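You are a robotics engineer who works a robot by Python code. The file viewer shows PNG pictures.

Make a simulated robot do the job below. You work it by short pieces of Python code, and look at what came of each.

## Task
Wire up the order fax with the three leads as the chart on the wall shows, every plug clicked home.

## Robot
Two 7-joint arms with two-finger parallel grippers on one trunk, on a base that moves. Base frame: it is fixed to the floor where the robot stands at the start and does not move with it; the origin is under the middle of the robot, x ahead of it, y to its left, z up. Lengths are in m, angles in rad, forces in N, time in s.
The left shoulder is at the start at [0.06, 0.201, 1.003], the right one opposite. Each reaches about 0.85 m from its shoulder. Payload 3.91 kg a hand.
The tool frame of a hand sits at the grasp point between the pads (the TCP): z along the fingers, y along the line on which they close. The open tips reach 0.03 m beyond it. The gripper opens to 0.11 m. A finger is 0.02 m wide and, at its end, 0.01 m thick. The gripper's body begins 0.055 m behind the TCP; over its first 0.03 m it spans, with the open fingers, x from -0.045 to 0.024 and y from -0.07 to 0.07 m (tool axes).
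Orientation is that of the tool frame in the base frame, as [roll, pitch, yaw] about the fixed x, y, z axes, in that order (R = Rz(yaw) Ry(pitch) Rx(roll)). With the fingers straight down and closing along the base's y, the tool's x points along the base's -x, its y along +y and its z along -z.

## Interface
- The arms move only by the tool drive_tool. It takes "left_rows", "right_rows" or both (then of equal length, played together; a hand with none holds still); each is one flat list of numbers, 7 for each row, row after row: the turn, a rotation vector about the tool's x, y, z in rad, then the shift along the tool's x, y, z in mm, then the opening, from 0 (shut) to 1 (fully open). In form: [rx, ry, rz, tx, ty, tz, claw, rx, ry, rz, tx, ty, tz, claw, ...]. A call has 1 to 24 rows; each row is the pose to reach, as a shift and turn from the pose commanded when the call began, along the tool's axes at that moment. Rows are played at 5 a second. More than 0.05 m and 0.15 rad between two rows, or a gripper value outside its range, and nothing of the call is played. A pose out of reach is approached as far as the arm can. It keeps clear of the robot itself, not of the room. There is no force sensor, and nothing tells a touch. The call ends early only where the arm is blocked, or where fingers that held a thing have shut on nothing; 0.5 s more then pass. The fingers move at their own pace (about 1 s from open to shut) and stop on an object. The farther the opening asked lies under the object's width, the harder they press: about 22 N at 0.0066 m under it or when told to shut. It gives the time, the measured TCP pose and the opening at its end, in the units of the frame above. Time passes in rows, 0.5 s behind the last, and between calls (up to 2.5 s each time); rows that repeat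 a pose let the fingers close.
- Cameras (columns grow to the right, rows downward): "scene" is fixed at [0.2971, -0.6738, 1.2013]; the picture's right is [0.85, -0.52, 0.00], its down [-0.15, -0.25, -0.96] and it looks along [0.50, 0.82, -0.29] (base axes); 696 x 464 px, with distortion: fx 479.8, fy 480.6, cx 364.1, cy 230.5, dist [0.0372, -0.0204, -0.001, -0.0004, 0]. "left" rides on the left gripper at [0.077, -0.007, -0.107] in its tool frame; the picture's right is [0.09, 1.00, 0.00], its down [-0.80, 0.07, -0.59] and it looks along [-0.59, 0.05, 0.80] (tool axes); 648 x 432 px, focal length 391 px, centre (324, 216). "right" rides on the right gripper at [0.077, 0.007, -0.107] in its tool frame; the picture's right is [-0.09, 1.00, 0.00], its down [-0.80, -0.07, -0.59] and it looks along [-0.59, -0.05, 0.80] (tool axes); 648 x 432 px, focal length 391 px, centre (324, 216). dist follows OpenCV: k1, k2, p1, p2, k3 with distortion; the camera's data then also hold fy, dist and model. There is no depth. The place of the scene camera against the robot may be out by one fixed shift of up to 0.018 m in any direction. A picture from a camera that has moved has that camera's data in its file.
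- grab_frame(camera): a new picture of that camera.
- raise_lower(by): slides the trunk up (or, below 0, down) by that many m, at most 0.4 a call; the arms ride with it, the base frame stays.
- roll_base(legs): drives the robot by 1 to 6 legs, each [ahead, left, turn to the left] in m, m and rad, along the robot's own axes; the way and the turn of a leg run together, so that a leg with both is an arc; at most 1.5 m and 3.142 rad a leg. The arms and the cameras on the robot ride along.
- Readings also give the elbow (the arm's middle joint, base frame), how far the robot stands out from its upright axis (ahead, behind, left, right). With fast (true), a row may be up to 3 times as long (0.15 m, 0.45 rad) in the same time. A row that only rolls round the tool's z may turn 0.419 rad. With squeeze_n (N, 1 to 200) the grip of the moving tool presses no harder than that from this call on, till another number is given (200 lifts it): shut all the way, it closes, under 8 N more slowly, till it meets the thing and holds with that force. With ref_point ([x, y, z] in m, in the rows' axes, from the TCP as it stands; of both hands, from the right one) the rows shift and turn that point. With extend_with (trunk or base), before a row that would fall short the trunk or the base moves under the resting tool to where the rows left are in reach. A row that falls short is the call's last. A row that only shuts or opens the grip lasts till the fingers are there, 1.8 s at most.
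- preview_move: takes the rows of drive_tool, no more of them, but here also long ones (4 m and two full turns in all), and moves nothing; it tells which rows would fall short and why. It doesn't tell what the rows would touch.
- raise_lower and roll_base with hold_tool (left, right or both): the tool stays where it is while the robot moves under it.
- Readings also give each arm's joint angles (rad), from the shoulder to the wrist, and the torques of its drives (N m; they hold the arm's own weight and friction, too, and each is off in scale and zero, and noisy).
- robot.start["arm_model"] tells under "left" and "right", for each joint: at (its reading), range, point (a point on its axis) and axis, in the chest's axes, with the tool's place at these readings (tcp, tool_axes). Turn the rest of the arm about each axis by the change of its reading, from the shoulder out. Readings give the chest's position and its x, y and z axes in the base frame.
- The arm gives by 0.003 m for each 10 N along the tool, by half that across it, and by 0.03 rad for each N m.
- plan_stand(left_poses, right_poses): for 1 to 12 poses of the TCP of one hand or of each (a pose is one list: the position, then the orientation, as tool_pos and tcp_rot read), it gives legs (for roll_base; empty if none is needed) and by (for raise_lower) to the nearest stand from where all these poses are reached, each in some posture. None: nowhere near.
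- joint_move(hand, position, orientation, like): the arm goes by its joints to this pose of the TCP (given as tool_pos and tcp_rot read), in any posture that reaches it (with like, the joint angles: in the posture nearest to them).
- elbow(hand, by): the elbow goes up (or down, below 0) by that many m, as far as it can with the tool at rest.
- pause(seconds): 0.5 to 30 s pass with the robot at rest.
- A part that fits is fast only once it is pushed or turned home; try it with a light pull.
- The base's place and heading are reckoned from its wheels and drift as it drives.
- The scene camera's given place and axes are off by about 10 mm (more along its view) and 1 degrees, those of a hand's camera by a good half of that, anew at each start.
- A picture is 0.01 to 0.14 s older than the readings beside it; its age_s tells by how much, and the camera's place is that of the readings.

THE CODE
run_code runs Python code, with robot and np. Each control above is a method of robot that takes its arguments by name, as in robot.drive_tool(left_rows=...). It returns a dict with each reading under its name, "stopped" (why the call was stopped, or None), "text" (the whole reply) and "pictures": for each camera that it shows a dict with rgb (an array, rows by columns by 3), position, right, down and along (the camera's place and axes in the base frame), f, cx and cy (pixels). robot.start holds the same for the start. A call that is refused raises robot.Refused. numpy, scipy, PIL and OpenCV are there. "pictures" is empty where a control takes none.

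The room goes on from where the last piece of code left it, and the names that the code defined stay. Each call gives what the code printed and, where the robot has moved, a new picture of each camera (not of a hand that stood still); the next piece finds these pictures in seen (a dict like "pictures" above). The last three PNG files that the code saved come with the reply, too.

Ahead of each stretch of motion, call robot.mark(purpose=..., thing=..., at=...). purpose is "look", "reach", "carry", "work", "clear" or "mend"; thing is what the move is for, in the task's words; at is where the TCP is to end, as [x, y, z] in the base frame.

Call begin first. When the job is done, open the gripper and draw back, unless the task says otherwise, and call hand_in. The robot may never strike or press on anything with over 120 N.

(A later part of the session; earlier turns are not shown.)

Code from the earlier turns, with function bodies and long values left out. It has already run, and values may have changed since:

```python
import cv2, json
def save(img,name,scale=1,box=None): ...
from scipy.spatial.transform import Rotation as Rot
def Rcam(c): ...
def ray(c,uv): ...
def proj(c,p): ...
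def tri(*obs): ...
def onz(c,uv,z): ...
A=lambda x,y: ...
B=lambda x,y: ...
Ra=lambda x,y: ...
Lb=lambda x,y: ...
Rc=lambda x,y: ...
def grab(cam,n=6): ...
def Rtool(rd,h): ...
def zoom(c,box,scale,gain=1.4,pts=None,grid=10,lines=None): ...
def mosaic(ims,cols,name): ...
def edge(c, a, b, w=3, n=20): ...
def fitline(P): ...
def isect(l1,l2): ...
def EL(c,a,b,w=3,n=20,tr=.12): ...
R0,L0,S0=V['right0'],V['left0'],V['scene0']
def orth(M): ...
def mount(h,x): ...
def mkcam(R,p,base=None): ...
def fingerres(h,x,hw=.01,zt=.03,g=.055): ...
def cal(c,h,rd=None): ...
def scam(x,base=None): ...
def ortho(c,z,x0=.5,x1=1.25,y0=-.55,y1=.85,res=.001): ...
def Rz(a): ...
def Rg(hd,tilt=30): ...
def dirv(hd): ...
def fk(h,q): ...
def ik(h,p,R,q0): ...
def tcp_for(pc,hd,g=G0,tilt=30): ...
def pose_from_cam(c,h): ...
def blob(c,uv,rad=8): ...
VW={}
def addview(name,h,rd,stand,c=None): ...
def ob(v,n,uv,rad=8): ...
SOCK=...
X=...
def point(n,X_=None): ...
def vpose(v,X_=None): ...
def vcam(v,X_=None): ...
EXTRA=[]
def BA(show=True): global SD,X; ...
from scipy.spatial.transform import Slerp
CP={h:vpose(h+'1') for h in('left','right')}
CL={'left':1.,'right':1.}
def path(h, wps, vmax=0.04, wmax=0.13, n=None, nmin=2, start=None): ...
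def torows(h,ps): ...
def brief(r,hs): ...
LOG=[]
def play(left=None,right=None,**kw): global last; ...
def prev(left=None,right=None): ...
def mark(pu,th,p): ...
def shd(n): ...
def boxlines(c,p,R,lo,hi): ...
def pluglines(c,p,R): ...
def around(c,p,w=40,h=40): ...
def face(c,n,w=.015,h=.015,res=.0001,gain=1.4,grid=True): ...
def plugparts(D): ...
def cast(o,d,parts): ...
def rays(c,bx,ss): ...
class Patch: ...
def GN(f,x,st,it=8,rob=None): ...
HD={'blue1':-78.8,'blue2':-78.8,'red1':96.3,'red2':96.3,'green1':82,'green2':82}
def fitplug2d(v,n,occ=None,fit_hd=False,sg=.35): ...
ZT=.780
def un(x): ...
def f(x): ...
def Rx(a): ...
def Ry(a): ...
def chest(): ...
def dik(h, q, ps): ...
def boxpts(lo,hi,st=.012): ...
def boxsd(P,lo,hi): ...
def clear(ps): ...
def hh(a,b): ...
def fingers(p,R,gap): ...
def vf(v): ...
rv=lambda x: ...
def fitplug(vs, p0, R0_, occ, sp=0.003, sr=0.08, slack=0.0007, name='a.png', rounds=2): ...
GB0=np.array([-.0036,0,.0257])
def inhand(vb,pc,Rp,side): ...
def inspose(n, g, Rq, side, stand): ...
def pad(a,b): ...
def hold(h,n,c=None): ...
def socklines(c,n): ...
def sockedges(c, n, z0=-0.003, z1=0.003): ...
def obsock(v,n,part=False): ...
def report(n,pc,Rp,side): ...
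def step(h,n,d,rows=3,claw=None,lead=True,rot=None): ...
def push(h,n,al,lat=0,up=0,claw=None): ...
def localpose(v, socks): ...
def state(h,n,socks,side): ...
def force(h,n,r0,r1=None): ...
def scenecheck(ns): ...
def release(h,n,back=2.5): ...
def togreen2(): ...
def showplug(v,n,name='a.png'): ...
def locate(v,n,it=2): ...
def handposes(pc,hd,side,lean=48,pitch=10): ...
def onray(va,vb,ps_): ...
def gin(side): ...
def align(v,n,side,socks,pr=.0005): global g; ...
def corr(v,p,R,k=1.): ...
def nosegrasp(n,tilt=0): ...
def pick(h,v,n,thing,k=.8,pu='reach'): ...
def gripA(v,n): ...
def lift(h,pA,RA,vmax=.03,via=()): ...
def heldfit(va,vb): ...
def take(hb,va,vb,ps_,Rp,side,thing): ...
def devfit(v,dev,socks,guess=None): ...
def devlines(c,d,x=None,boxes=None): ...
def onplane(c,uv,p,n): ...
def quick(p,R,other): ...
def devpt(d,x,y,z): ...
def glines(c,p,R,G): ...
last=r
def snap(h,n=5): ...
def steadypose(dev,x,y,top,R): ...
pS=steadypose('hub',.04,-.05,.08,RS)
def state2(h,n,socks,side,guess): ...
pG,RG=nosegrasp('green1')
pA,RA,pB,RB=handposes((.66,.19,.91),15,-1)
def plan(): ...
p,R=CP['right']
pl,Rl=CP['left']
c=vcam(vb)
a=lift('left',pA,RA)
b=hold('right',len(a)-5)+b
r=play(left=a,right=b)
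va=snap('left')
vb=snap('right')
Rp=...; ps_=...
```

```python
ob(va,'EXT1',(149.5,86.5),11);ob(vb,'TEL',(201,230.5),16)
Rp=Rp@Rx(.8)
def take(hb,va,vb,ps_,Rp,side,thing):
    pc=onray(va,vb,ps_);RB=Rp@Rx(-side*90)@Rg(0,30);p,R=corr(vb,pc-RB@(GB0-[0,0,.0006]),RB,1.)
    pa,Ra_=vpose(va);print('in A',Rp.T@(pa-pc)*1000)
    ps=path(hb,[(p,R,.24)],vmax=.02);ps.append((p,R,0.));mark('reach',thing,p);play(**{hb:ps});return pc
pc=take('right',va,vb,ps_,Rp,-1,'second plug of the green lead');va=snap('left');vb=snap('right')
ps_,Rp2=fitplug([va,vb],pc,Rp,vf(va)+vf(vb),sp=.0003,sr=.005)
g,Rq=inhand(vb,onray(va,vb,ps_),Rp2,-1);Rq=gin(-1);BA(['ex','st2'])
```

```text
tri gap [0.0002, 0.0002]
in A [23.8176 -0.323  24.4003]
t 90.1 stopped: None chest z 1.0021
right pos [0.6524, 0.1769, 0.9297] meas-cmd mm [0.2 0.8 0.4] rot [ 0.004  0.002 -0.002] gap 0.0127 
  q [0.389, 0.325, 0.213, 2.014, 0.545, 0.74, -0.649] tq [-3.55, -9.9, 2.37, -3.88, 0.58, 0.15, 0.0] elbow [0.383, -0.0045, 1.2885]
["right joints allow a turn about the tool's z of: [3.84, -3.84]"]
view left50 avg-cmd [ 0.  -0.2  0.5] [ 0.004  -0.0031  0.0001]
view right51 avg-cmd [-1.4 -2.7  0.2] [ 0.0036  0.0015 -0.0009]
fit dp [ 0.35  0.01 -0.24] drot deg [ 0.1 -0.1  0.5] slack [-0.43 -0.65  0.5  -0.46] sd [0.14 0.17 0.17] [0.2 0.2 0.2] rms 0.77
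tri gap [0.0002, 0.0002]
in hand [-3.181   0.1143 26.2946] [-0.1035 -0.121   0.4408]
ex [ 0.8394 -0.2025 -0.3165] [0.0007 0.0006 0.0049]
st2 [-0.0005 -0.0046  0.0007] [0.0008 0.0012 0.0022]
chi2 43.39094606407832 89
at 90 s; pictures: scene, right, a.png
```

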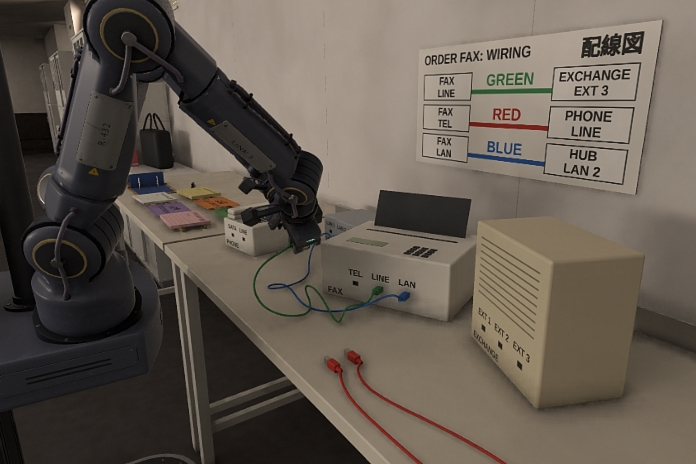

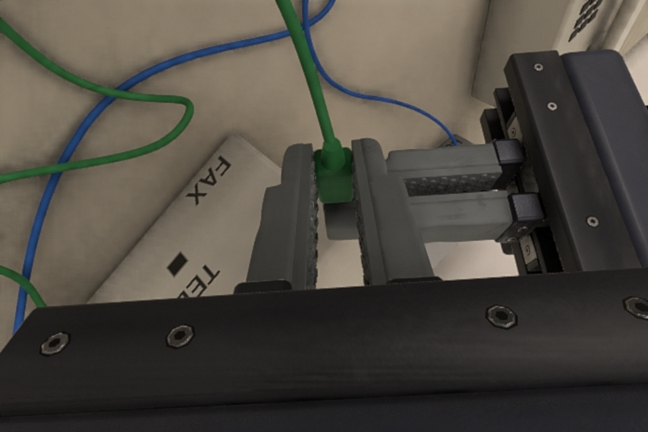

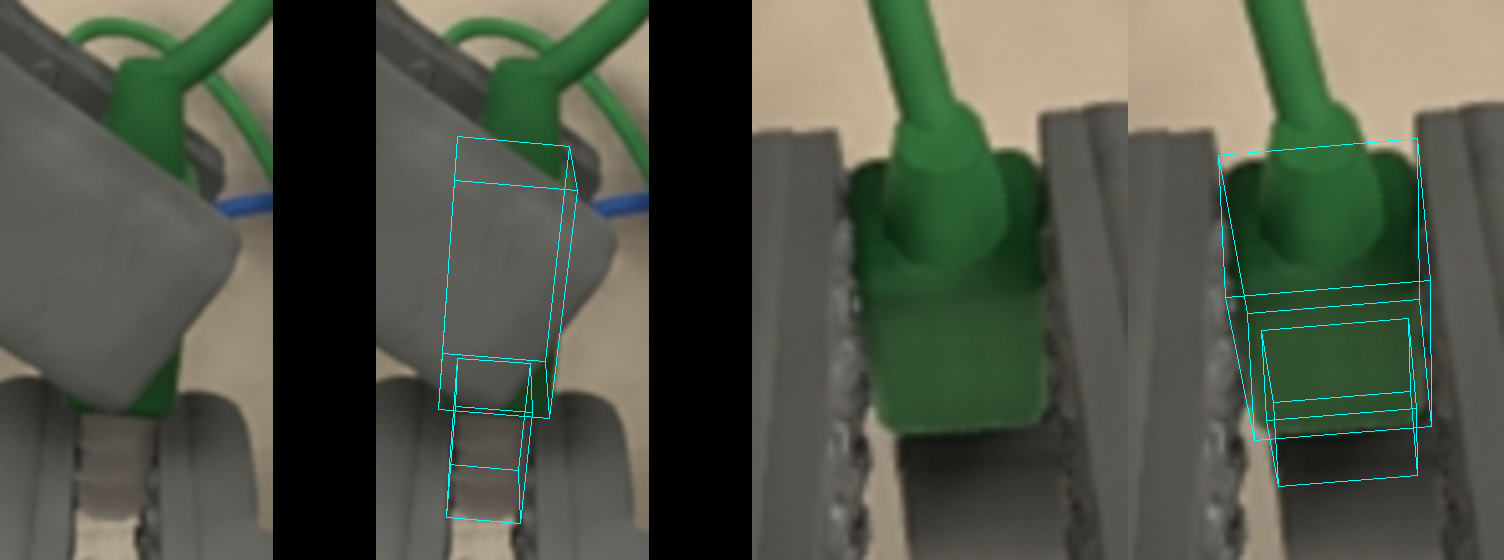

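```python
CP['right']=(CP['right'][0]+[-.0008,-.0026,0],CP['right'][1])
n='EXT3';pI,RI=inspose(n,g,Rq,-1,.006);d=dirv(shd(n))
mark('carry','second plug of the green lead to EXCHANGE EXT 3',pI)
r=play(left=hold('left',1,.25));assert r['left_finger_gap']>.02
pa,Ra_=CP['left'];RBn=handposes((0,0,0),20,1)[3]
a=path('left',[(pa-Ra_[:,2]*.04+Rp[:,0]*.004,Ra_,.28),(np.array([.645,.255,.97]),RBn,.3)])
pb,Rb=CP['right'];Sl=Slerp([0,1],Rot.from_matrix([Rb,RI]))
b=hold('right',3)+path('right',[(np.array([.745,.0,.92]),Sl(.55).as_matrix(),0),(np.array([.762,-.17,.89]),RI,0),(pI-d*.016+[0,0,.004],RI,0),(pI-d*.005,RI,0)],vmax=.04)+[(pI,RI,0)]
a,b=pad(a,b);print(len(a),clear(a),clear(b),min(hh(x,y) for x,y in zip(a,b)),pI);assert min(clear(b).values())>.015
prev(left=a,right=b)
r=play(left=a,right=b);vb=snap('right')
```

```text
t 90.9 stopped: None chest z 1.0021
left pos [0.6826, 0.2202, 0.9229] meas-cmd mm [ 2.   4.7 -0.1] rot [ 0.004 -0.003  0.   ] gap 0.0271 
  q [-0.798, 0.82, -0.487, 1.742, 1.3, 0.759, -0.218] tq [-4.86, -12.41, 0.12, -5.65, 0.48, 0.39, 0.14] elbow [0.4564, 0.4586, 1.2803]
["left joints allow a turn about the tool's z of: [4.538, -3.142]"]
18 {'fax': 0.082} {'table': 0.096, 'ex': 0.036} 0.05 [ 0.7763 -0.2446  0.8419]
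every row is in reach
t 95.6 stopped: None chest z 1.0019
left pos [0.6459, 0.2596, 0.9683] meas-cmd mm [ 0.9  4.6 -1.7] rot [ 0.002  0.003 -0.003] gap 0.0341 
  q [-1.395, 0.649, -0.819, 2.053, 1.178, 0.152, 0.194] tq [-2.6, -7.83, -1.26, -5.82, 0.11, -0.34, 0.13] elbow [0.3214, 0.4519, 1.3244]
right pos [0.7774, -0.2385, 0.842] meas-cmd mm [1.1 6.1 0.1] rot [-0.001  0.001 -0.001] gap 0.0127 
  q [0.6, 0.723, -0.133, 1.239, 0.075, 0.48, -0.506] tq [-4.55, -17.51, 1.34, -5.76, 0.24, -0.53, -0.06] elbow [0.4651, -0.0608, 1.1974]
["left joints allow a turn about the tool's z of: [5.585, -2.094]", "right joints allow a turn about the tool's z of: [4.189, -3.142]"]
view right52 avg-cmd [ 1.1  1.9 -1. ] [-0.0017  0.0015  0.0006]
at 96 s; pictures: scene, right, left
```

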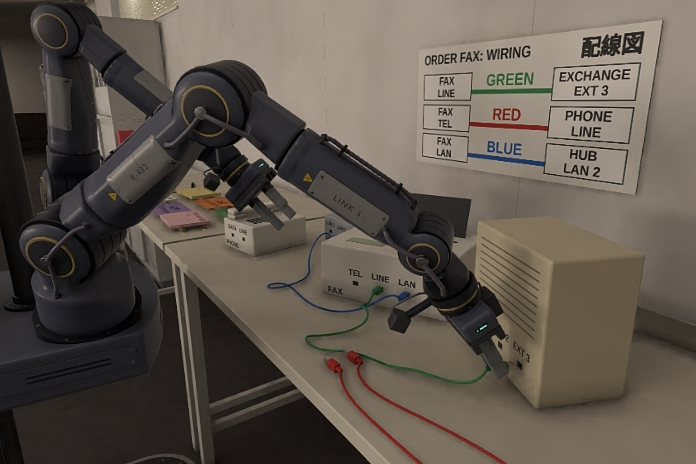

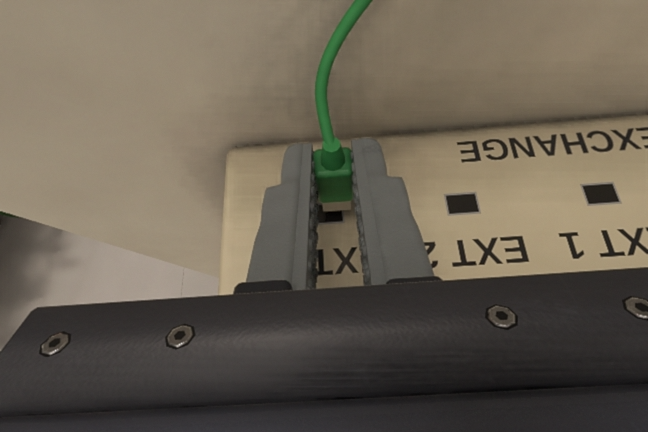

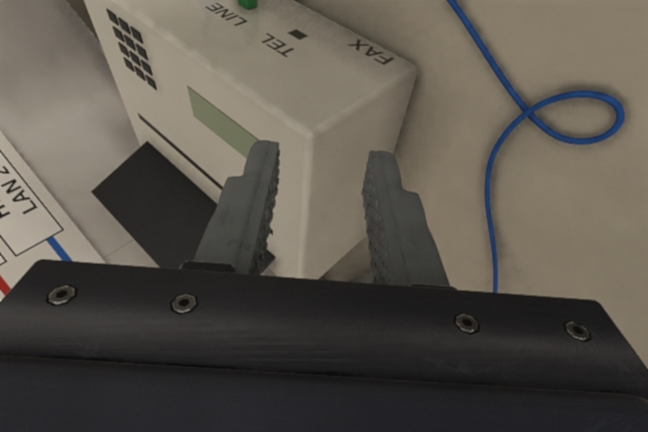

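```python
ob(vb,'EXT2',(462.5,203.5),24);ob(vb,'EXT1',(601,193),26);BA(['ex']);align(vb,'EXT3',-1,['EXT1','EXT2']);free=LOG[-1];print(X['st2'])
```

```text
ex [ 0.8399 -0.2032 -0.3182] [0.0006 0.0005 0.0041]
chi2 52.6542630704841 93
right52 EXT1 off y,z -0.01 -0.03 size 12.91 8.85
right52 EXT2 off y,z -0.04 -0.03 size 12.88 8.85
sp [0.0597] [0.0001]
zs [0.8206] [0.0003]
ex [ 0.8399 -0.2033 -0.3182] [0.0006 0.0005 0.004 ]
vright52 [ 0.0002  0.0001  0.0008 -0.      0.0009 -0.0001] [0.0016 0.0017 0.0017 0.0005 0.0004 0.0003]
chi2 52.720353786183665 93
fit dp [ 0.   -0.15 -0.1 ] drot deg [0.  0.1 0. ] slack [-0. -0.] sd [0.03 0.05 0.06] [0.2 0.1 0.1] rms 0.64
g [-3.2562  0.0169 26.1685]
tip vs socket (along,left,up) mm [-6.37  4.53 -0.79] rot deg [-0.11  0.06  0.23]
[-0.0007 -0.0044  0.0017]
at 96 s; pictures: b.png
```

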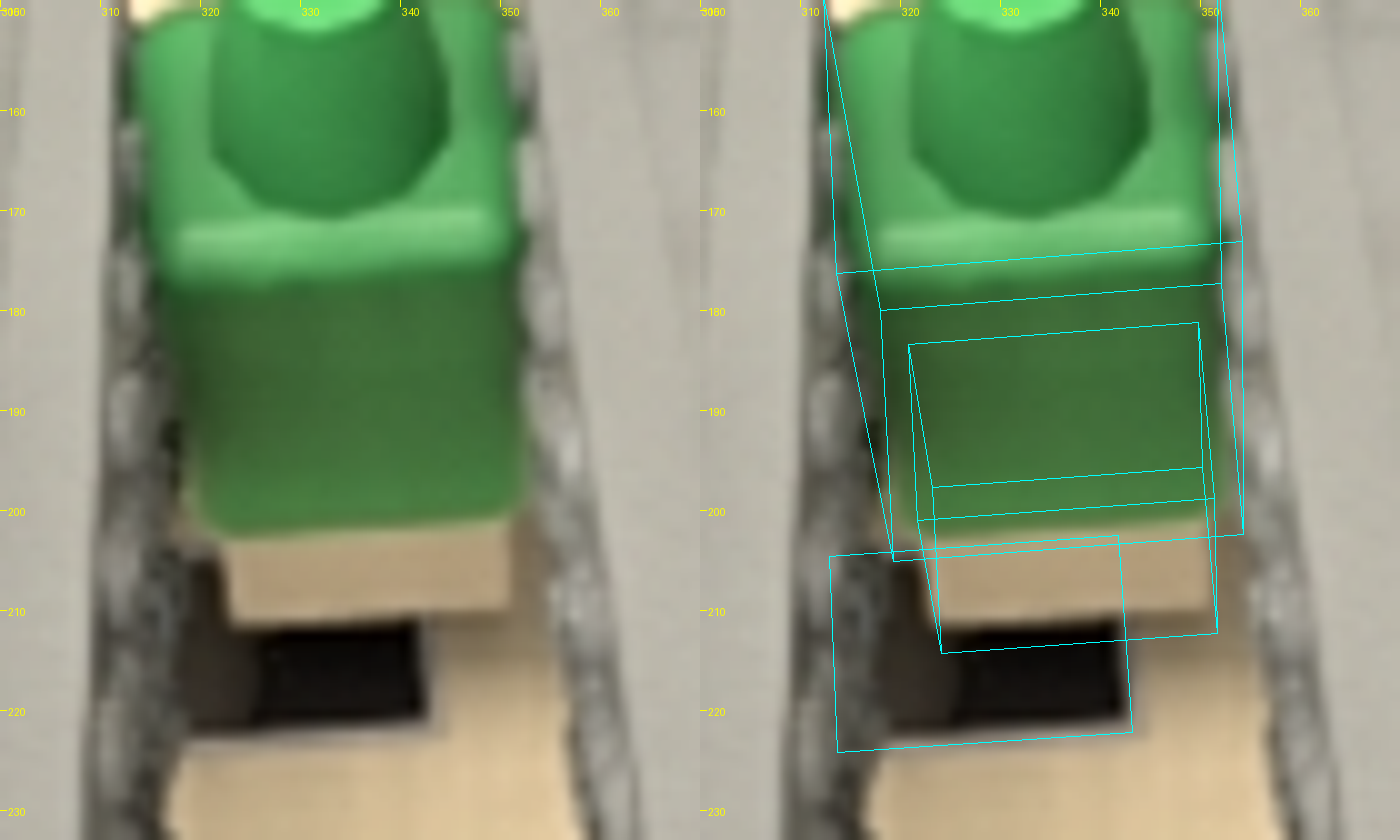

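```python
g[1]=-.0003
mark('work','plug of the green lead into EXCHANGE EXT 3',inspose('EXT3',g,Rq,-1,-.0135)[0])
r=push('right','EXT3',[2,4.2],-3.8,.7);vb=state('right','EXT3',['EXT1','EXT2'],-1);free=LOG[-1]
```

```text
t 96.2 stopped: None chest z 1.0019
right pos [0.7813, -0.2446, 0.8431] meas-cmd mm [2.2 5.  0.5] rot [-0.001  0.001 -0.001] gap 0.0127 
  q [0.609, 0.733, -0.127, 1.208, 0.077, 0.497, -0.511] tq [-4.66, -17.17, 1.07, -5.71, 0.18, -0.69, -0.01] elbow [0.4681, -0.0606, 1.1895]
["right joints allow a turn about the tool's z of: [4.014, -3.142]"]
view right53 avg-cmd [ 2.1  1.2 -0.6] [-0.0013  0.0006  0.0025]
right53 adj [ 0.0002  0.0003  0.0012 -0.0004  0.0017 -0.0004] chi2 9.3
tip vs socket (along,left,up) mm [-1.73 -0.19 -0.04] rot deg [-0.07  0.03  0.31]
actual-cmd in socket frame [ 0.67  3.22 -1.04]
at 96 s; pictures: scene, right, b.png
```

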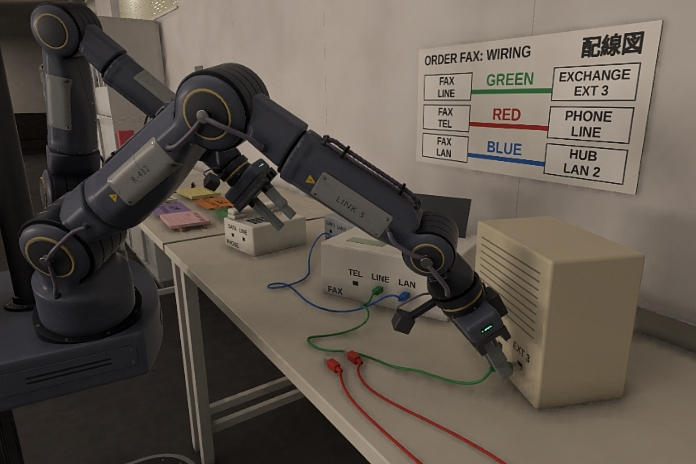

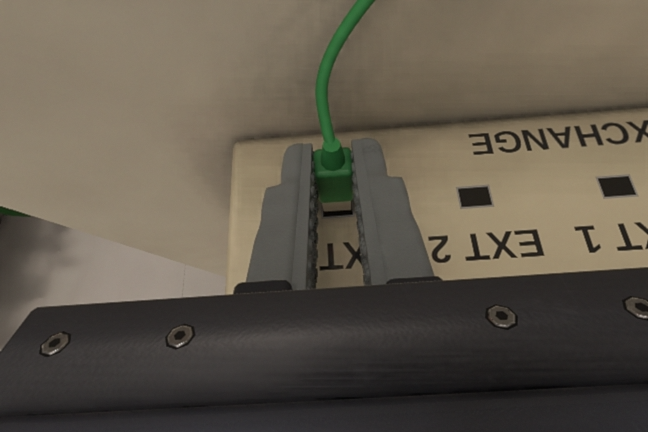

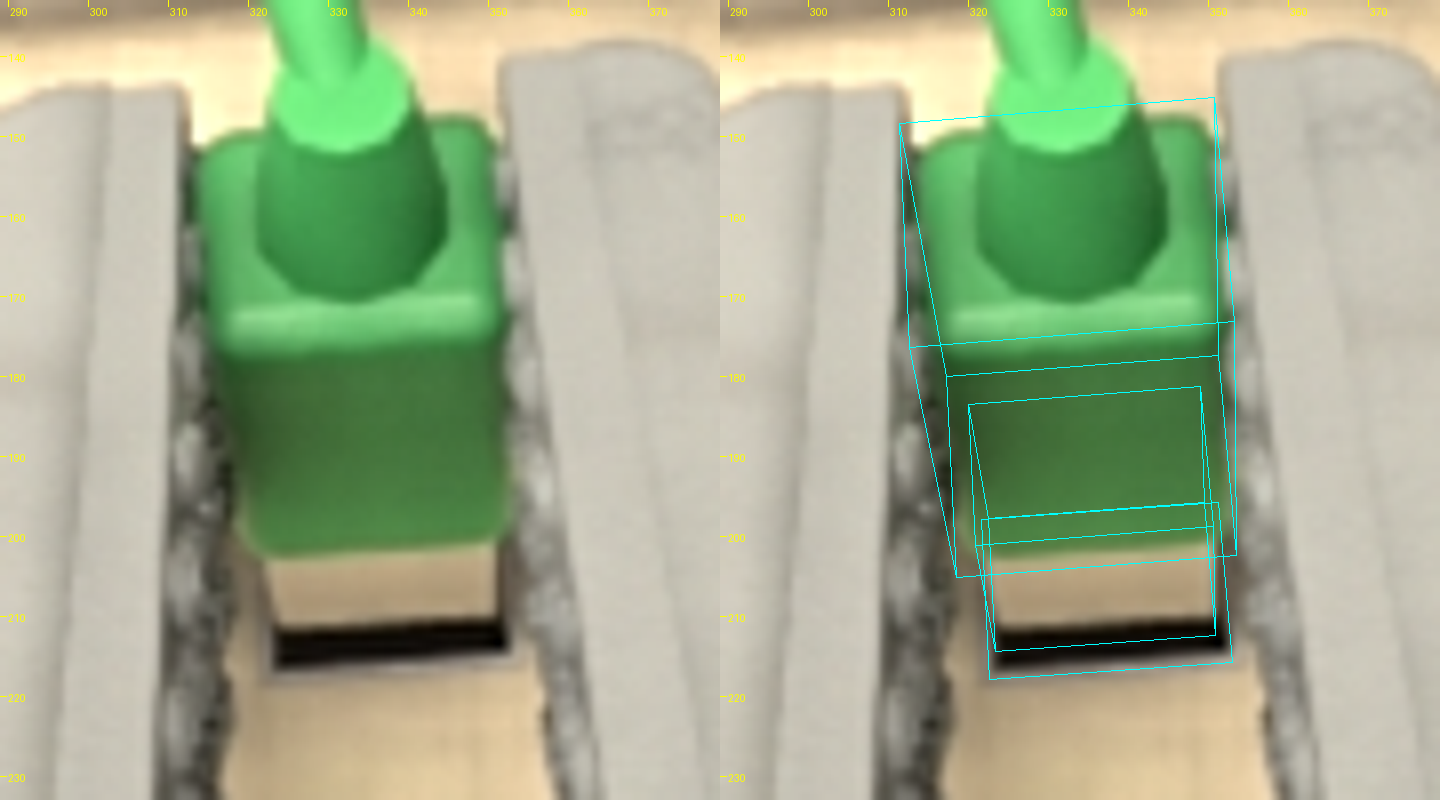

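```python
ex0=X['ex'].copy();adj=X['v'+vb].copy()
r=push('right','EXT3',[1.5,5,9,13,16.5,19.3],.15,0);force('right','EXT3',free)
def state3(h,n,socks,side,adj):
    v=snap(h);X['v'+v]=adj.copy();c=vcam(v);devfit(v,SOCK[n][0],socks,[proj(c,point(k)) for k in socks]);pb,Rb=vpose(v);report(n,pb+Rb@g,Rb@Rq,side)
    bx=around(c,pb+Rb@g+(Rb@Rq)[:,0]*.005,45,50)
    mosaic([zoom(c,bx,8,1.8),zoom(c,bx,8,1.8,lines=socklines(c,n)+pluglines(c,pb+Rb@g,Rb@Rq))],2,'b.png');return v
def moved():
    c=grab('scene',4)
    for nm,bx in{'fax':(325,225,445,289),'phone':(222,200,302,256),'ex':(540,210,660,410)}.items():
        a=S0['rgb'][bx[1]:bx[3],bx[0]:bx[2]].mean(2);b=c['rgb'][bx[1]:bx[3],bx[0]:bx[2]].mean(2);print(nm,np.round(cv2.phaseCorrelate(a.astype(np.float64),b.astype(np.float64),cv2.createHanningWindow(a.shape[::-1],cv2.CV_64F))[0],2),end=' ')
    print();return c
c=moved();mosaic([zoom(c,(480,340,550,400),10,1.7),zoom(c,(300,325,380,385),9,1.7)],2,'a.png')
vb=state('right','EXT3',['EXT2'],-1)
```

```text
t 97.7 stopped: None chest z 1.0024
right pos [0.7936, -0.2484, 0.8439] meas-cmd mm [-3.8  7.1  1.3] rot [ 0.003  0.011 -0.   ] gap 0.0127 
  q [0.597, 0.78, -0.14, 1.115, 0.072, 0.559, -0.49] tq [-7.18, -17.17, 1.91, -9.03, 0.5, -2.63, 0.04] elbow [0.4766, -0.0604, 1.1839]
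["right joints allow a turn about the tool's z of: [4.014, -2.967]"]
force (along,left,up) N [11.5 -1.3 -2. ]
fax [0.02 0.14] phone [-0.2   0.23] ex [-0.03  0.03] 
view right54 avg-cmd [-3.7  3.3  1. ] [0.0035 0.0114 0.003 ]
right54 adj [ 0.0001  0.0002  0.0005 -0.0002  0.0009 -0.0003] chi2 2.5
tip vs socket (along,left,up) mm [11.65 -0.49  1.21] rot deg [-0.02  0.69  0.29]
actual-cmd in socket frame [-5.01  2.76  0.68]
at 98 s; pictures: scene, right, a.png, b.png
```

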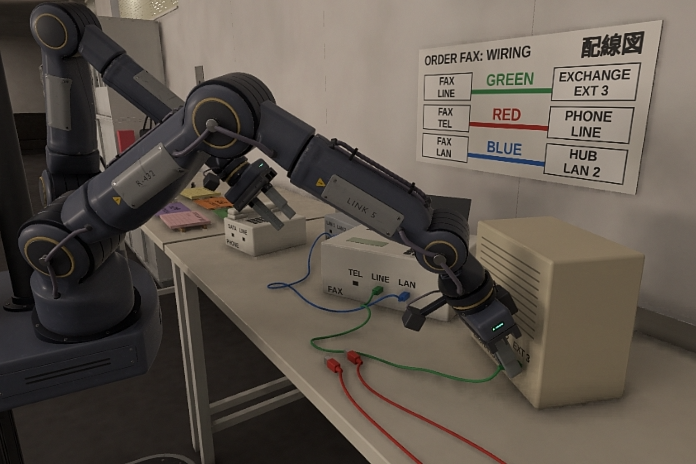

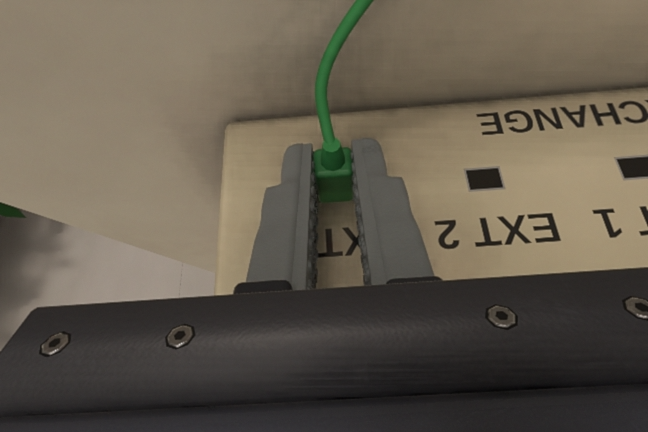

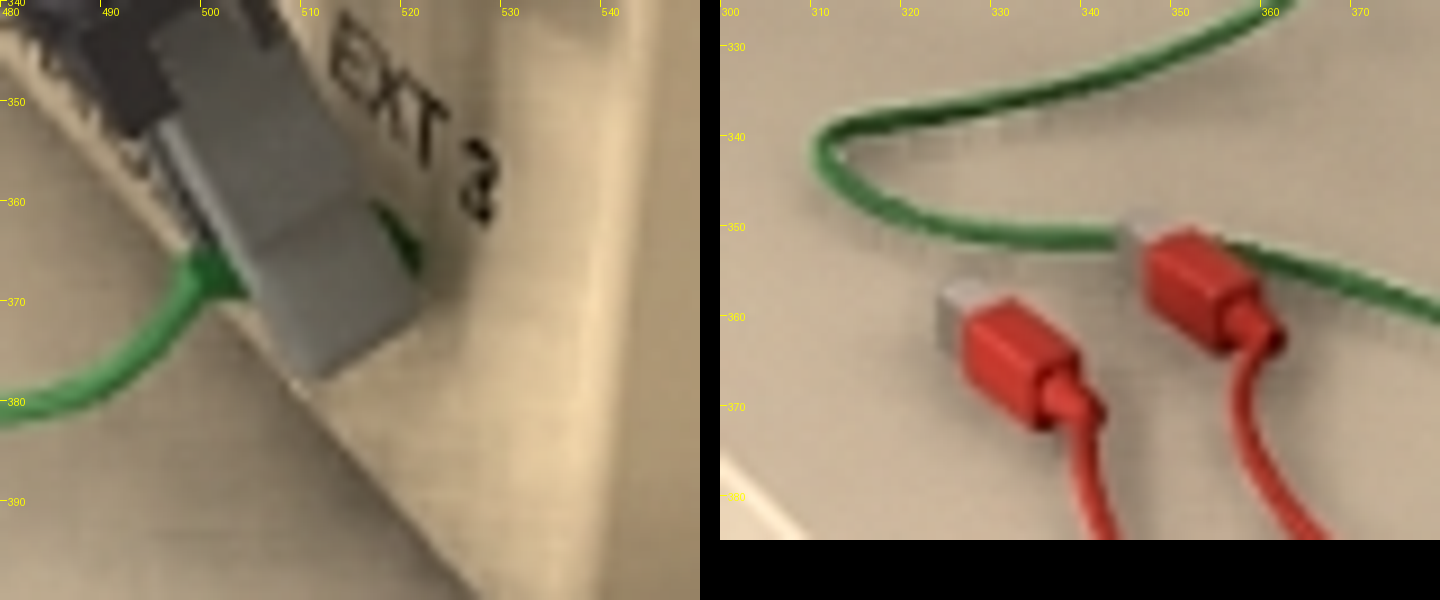

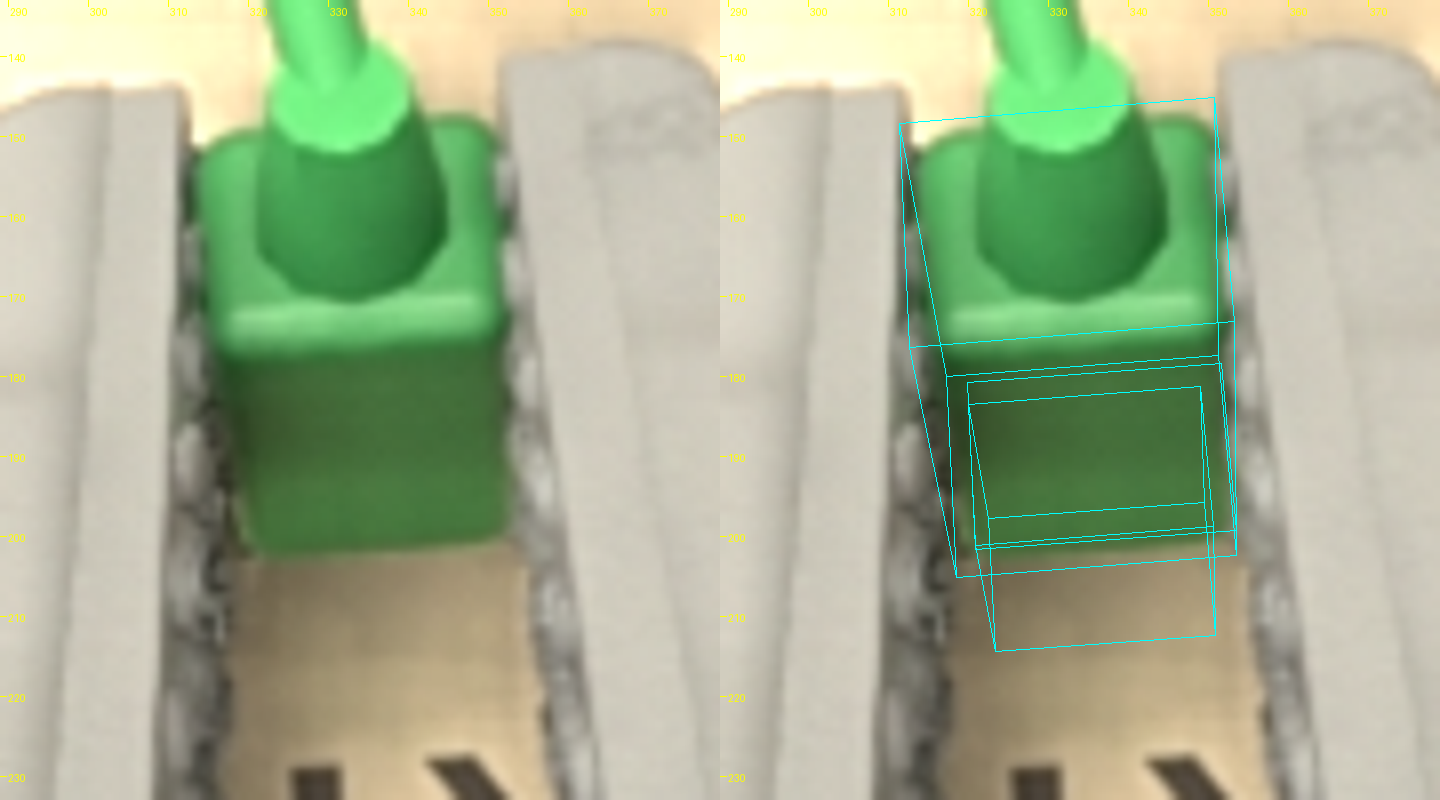

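```python
r=push('right','EXT3',[-4.5,-9]);force('right','EXT3',free);vb=state('right','EXT3',['EXT2'],-1)
c=scenecheck(['red1','red2']);ortho(c,ZT+.002,.57,.74,-.16,.06,.0002).save('a.png')
```

```text
t 98.5 stopped: None chest z 1.0032
right pos [0.7944, -0.2477, 0.8424] meas-cmd mm [ 5.5  4.9 -0.2] rot [-0.005 -0.004 -0.003] gap 0.0127 
  q [0.597, 0.764, -0.136, 1.15, 0.073, 0.52, -0.492] tq [-5.65, -16.66, 1.12, -3.76, 0.17, 0.49, -0.03] elbow [0.4749, -0.0641, 1.1881]
["right joints allow a turn about the tool's z of: [4.014, -3.142]"]
force (along,left,up) N [-5.8  2.8  1.2]
view right55 avg-cmd [4.9 1.1 0.1] [-0.0052 -0.0038 -0.0016]
right55 adj [ 0.      0.0001  0.0003 -0.0002  0.0007 -0.0002] chi2 1.5
tip vs socket (along,left,up) mm [11.96 -0.34  1.06] rot deg [-0.21 -0.29  0.02]
actual-cmd in socket frame [ 3.94  3.18 -0.18]
red1 [-0.3 -0.4] 0.5 0.54
red2 [-0.  -0.2] -0.6 0.79
at 98 s; pictures: scene, b.png, a.png
```

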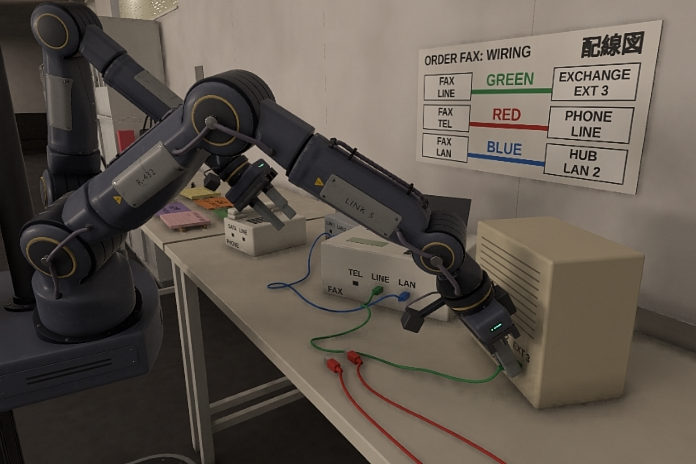

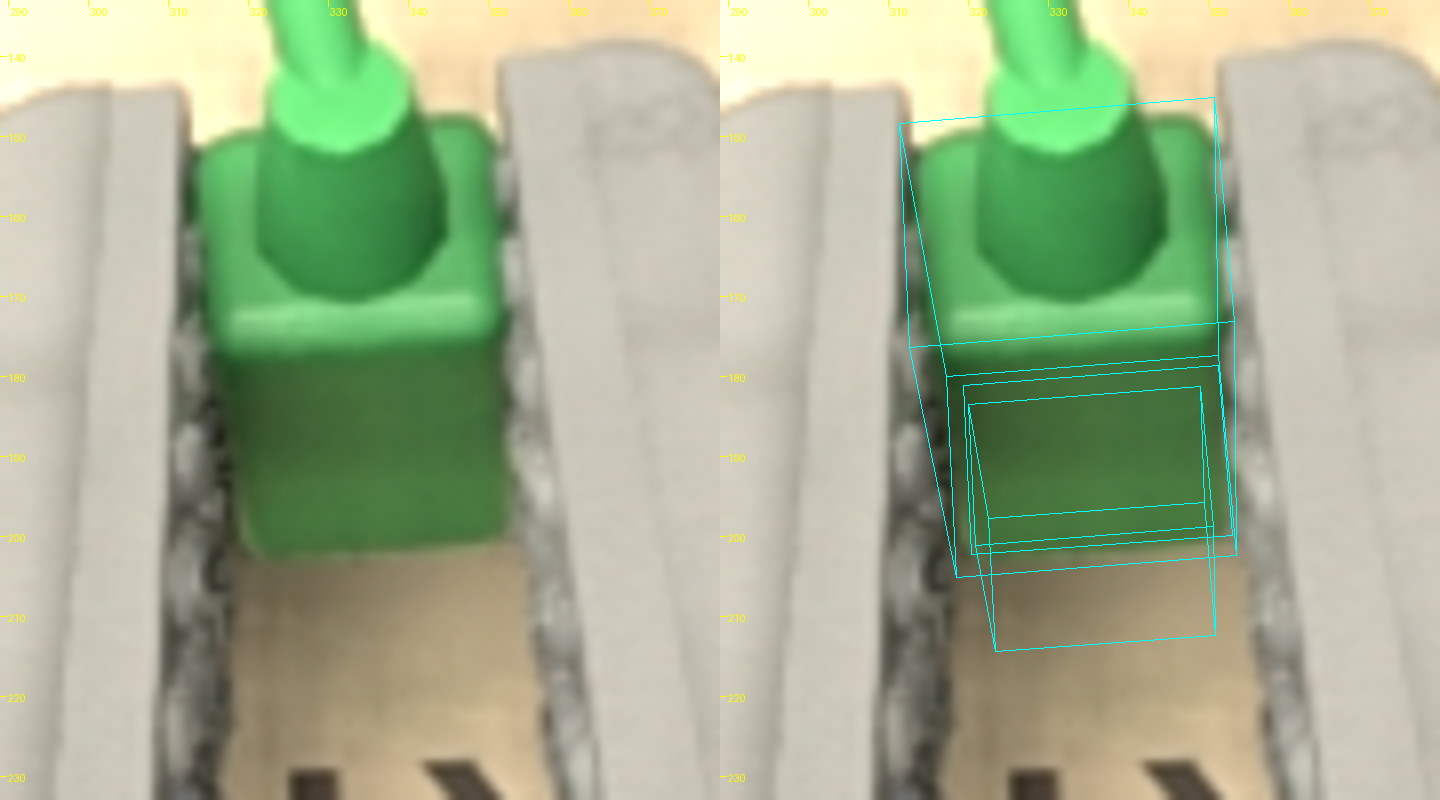

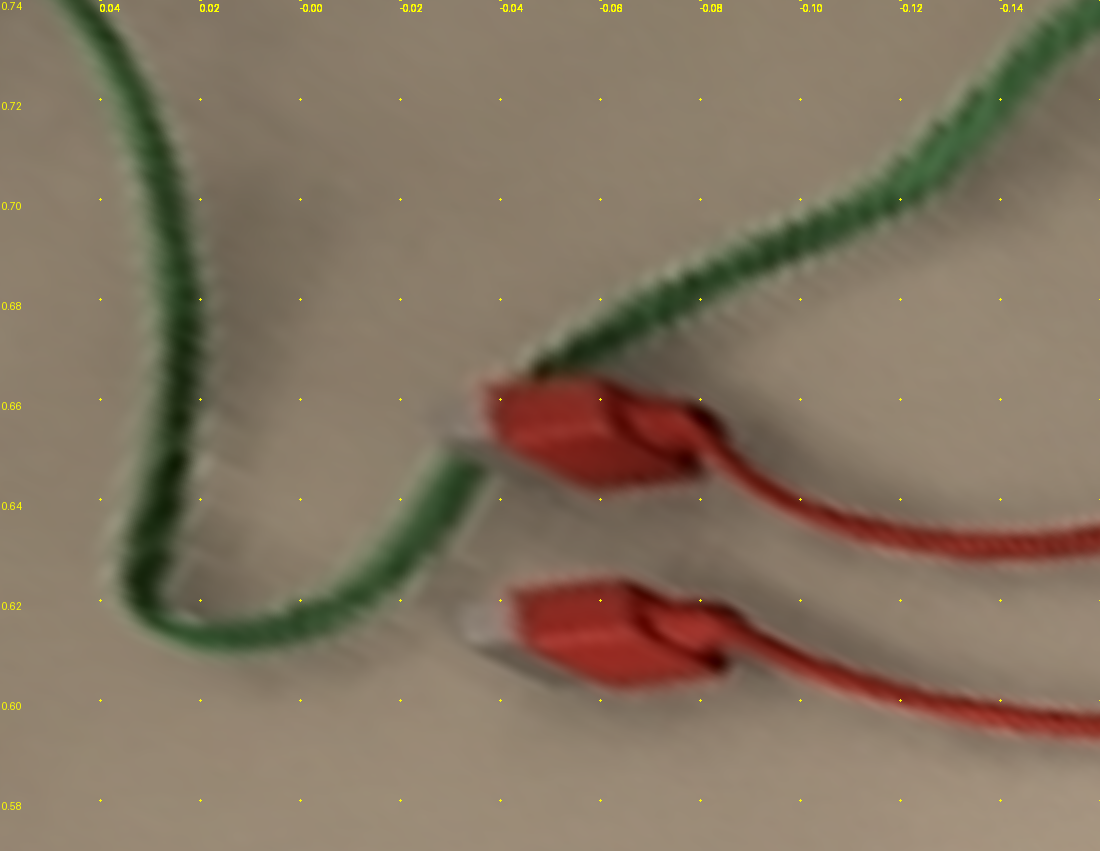

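```python
p,R=CP['right'];mark('clear','plug of the green lead',p-R[:,2]*.05);r=release('right','EXT3',3.5)
pG,RG=nosegrasp('red2');p,R=CP['right'];pG0=pG-dirv(HD['red2'])*.031
ps=path('right',[(p-R[:,2]*.045,R,.26),(np.array([.70,-.16,.89]),Rg(40,12),.22),(pG0+[0,0,.022],RG,.18)],wmax=.14);print(len(ps),clear(ps));assert min(clear(ps).values())>.015;prev(right=ps)
mark('reach','plug of the red lead',pG);r=play(right=ps);va=snap('right');locate(va,'red2');showplug(va,'red2')
ortho(vcam(va),ZT+.002,.59,.71,-.12,.02,.00015).save('b.png')
zoom(grab('scene'),(480,340,550,400),10,1.7).save('c.png')
```

```text
t 99.3 stopped: None chest z 1.0021
right pos [0.7942, -0.249, 0.8433] meas-cmd mm [2.  4.7 0.7] rot [ 0.     0.006 -0.004] gap 0.029 
  q [0.593, 0.771, -0.141, 1.134, 0.072, 0.538, -0.485] tq [-4.73, -17.25, 1.04, -5.98, 0.2, -0.52, -0.06] elbow [0.4772, -0.0632, 1.1812]
["right joints allow a turn about the tool's z of: [4.014, -2.967]"]
18 {'ex': 0.025}
every row is in reach
t 103.4 stopped: None chest z 1.0022
right pos [0.6563, -0.0693, 0.8337] meas-cmd mm [ 5.1  3.9 -0.1] rot [0.003 0.002 0.   ] gap 0.0198 
  q [0.572, 0.517, 0.148, 1.698, -0.527, 0.845, -1.805] tq [-4.04, -13.86, 1.97, -3.86, -0.06, -0.17, 0.01] elbow [0.4232, -0.0392, 1.2478]
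["right joints allow a turn about the tool's z of: [5.934, -1.396]"]
view right56 avg-cmd [ 4.9 -0.  -0.8] [0.0033 0.0027 0.0024]
red2 moved [ 0.6 -0.5  0. ] hd 96.1 rms 0.83
at 103 s; pictures: scene, right, a.png, b.png, c.png
```

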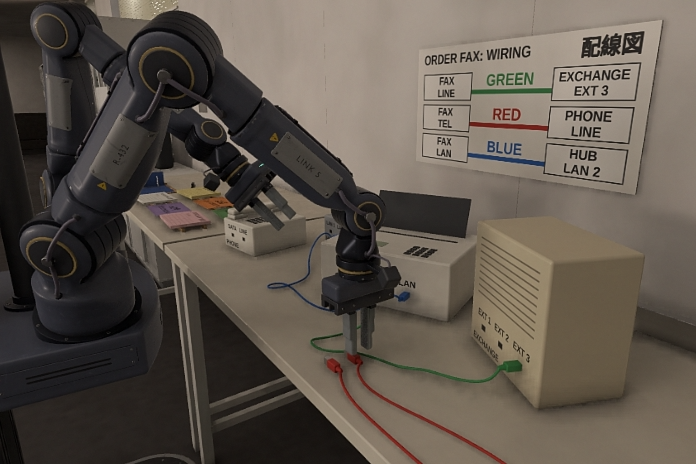

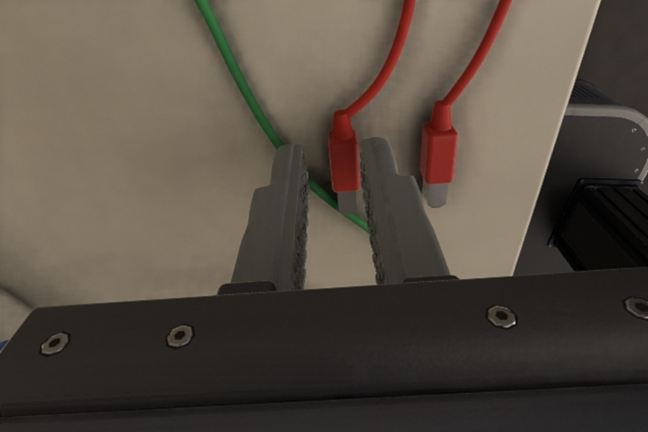

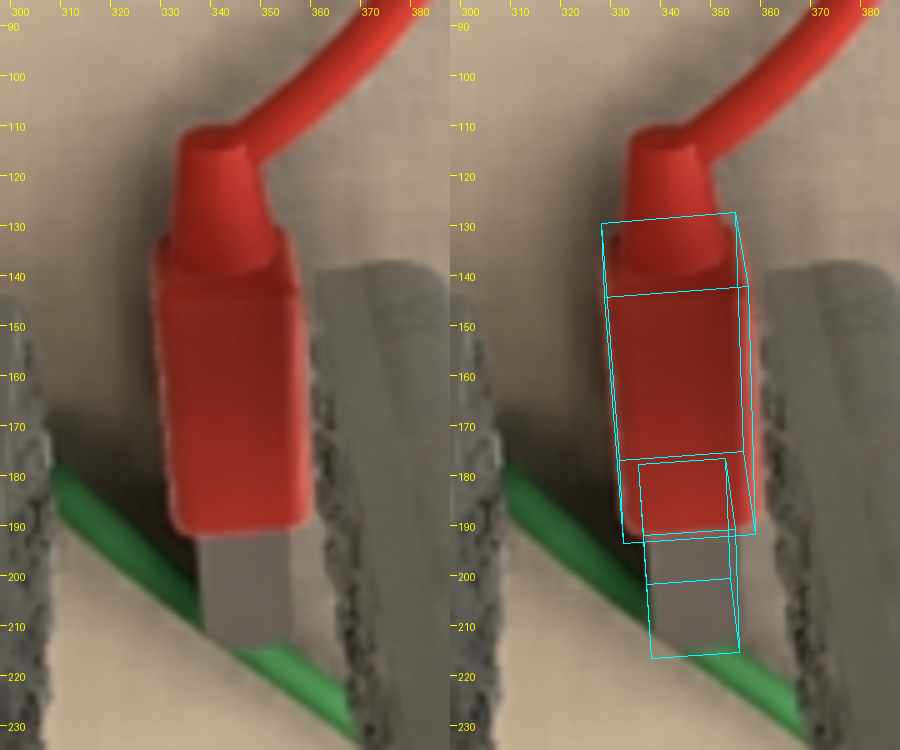

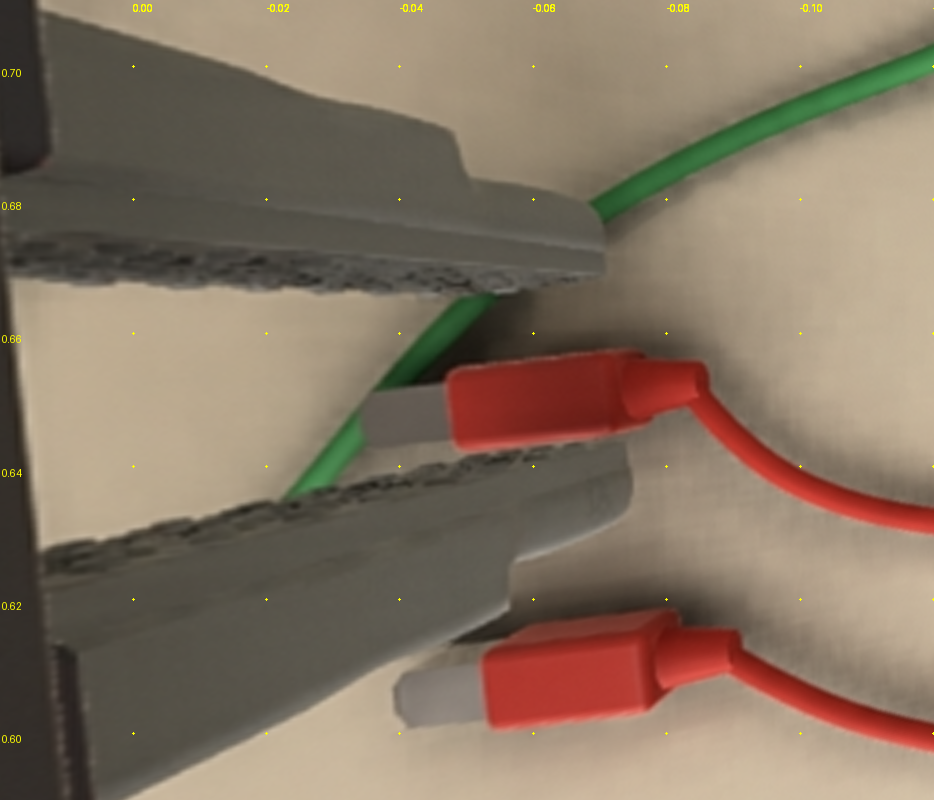

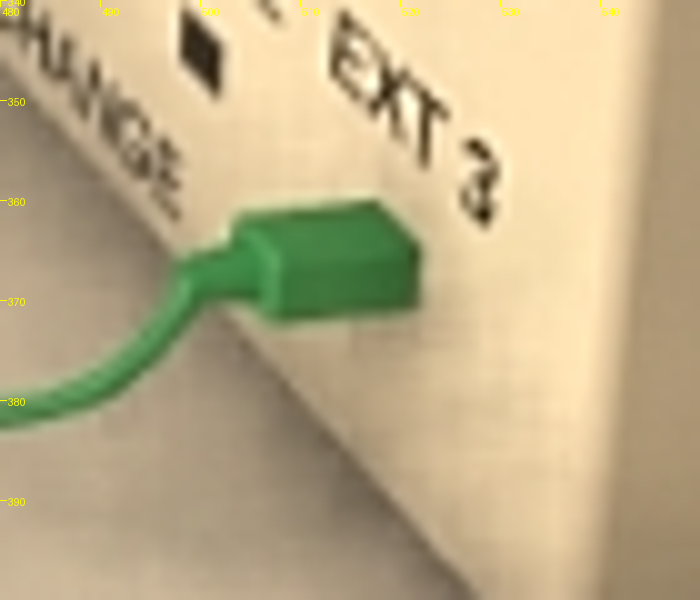

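```python
CP['right']=(vpose(va)[0]-[.0005,0,0],CP['right'][1]);VW[va]['cmd']=CP['right']
pG,RG=nosegrasp('red2');f_=dirv(HD['red2']);pG0=pG-f_*.032;c_=CL['right']
ps=[(pG0+[0,0,.016],RG,c_),(pG0+[0,0,.008],RG,c_),(pG0+[0,0,.001],RG,c_),(pG0+f_*.004,RG,c_),(pG0+f_*.015,RG,c_),(pG0+f_*.027,RG,c_),(pG,RG,c_)]
r=play(right=ps);va=snap('right');gripA(va,'red2')
```

```text
t 105.2 stopped: None chest z 1.0021
right pos [0.6466, -0.038, 0.8124] meas-cmd mm [-1.8  4.8  0.6] rot [ 0.001  0.003 -0.001] gap 0.0198 
  q [0.513, 0.532, 0.12, 1.794, -0.572, 0.756, -1.688] tq [-4.15, -12.43, 2.13, -3.77, 0.13, -0.02, -0.09] elbow [0.4309, -0.0312, 1.2468]
["right joints allow a turn about the tool's z of: [5.934, -1.571]"]
view right57 avg-cmd [-2.2  0.9  1. ] [0.0008 0.0024 0.0011]
red2 moved [-1.3  0.5  0. ] hd 97.3 rms 0.69
plug in A [23.2  0.3 27. ]
at 105 s; pictures: scene, right, a.png
```

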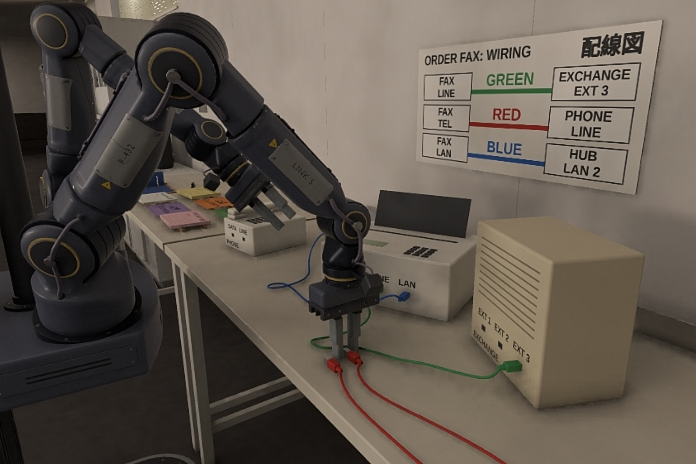

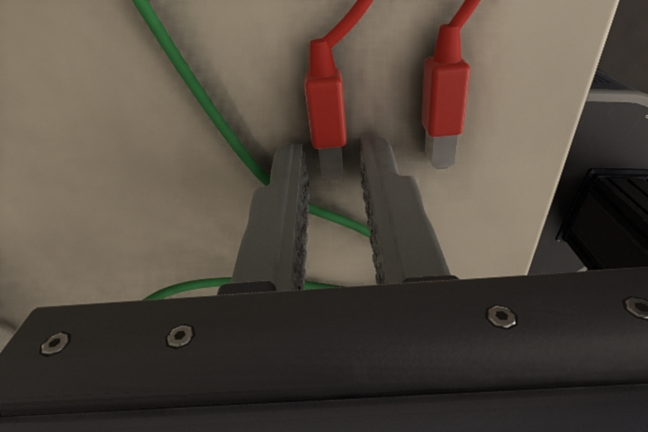

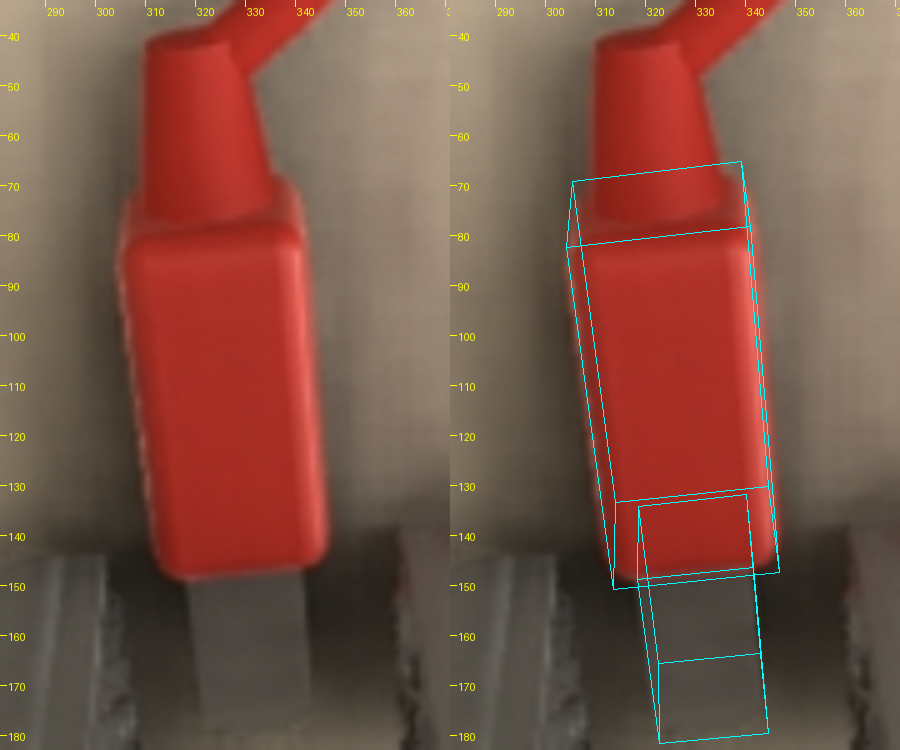

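```python
p,R=CP['right'];p=p-f_*.0007-[0,0,.0009];r=play(right=[(p,R,c_),(p,R,0.)]);va=snap('right');gripA(va,'red2')
vb=snap('left')
for pc,hd in[((.635,.13,.905),30),((.64,.14,.91),22)]:
    pA,RA,pB,RB=handposes(pc,hd,1);a=lift('right',pA,RA);b=path('left',[(pB-RB[:,2]*.035,RB,.3)],n=len(a))
    pI,RI=inspose('TEL',GB0,gin(1),1,0);b2=b+path('left',[(pB,RB,0),(pI,RI,0)],start=b[-1][:2]);Q=dik('left',last['left_joint angles'],b2)
    print(len(b),clear(a),clear(b2),min(hh(x,y) for x,y in zip(a,b)),dik('right',last['right_joint angles'],a)[-1].round(2),Q[len(b)].round(2),Q[-1].round(2))
```

```text
t 106.1 stopped: None chest z 1.0021
right pos [0.6462, -0.0391, 0.8132] meas-cmd mm [-2.3  4.4  2.3] rot [ 0.002  0.003 -0.001] gap 0.0068 
  q [0.517, 0.536, 0.12, 1.792, -0.571, 0.756, -1.689] tq [-4.14, -12.98, 2.03, -3.51, 0.06, -0.11, -0.04] elbow [0.4291, -0.0353, 1.244]
["right joints allow a turn about the tool's z of: [5.934, -1.571]"]
view right58 avg-cmd [-2.2  0.9  1.6] [0.0024 0.0032 0.0012]
red2 moved [-0.8 -0.4  0. ] hd 96.2 rms 0.66
plug in A [22.7 -0.1 26.7]
view left59 avg-cmd [ 0.7  0.  -0.6] [-0.0018  0.0019 -0.0009]
19 {'table': 0.088, 'fax': 0.055, 'ex': 0.088} {'table': 0.094, 'fax': 0.033} 0.07 [ 0.28  0.73  0.08  1.38  0.17  1.61 -0.6 ] [-1.85  1.2  -1.12  1.84  1.14  0.4   0.95] [-1.28  1.72 -1.28  0.82  0.68  1.19  1.18]
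20 {'table': 0.088, 'fax': 0.06, 'ex': 0.088} {'table': 0.095, 'fax': 0.033} 0.07 [ 0.3   0.68  0.08  1.43  0.24  1.53 -0.52] [-1.7   0.99 -0.95  1.9   1.19  0.26  0.61] [-1.28  1.72 -1.28  0.82  0.69  1.19  1.18]
at 106 s; pictures: scene, right, a.png
```

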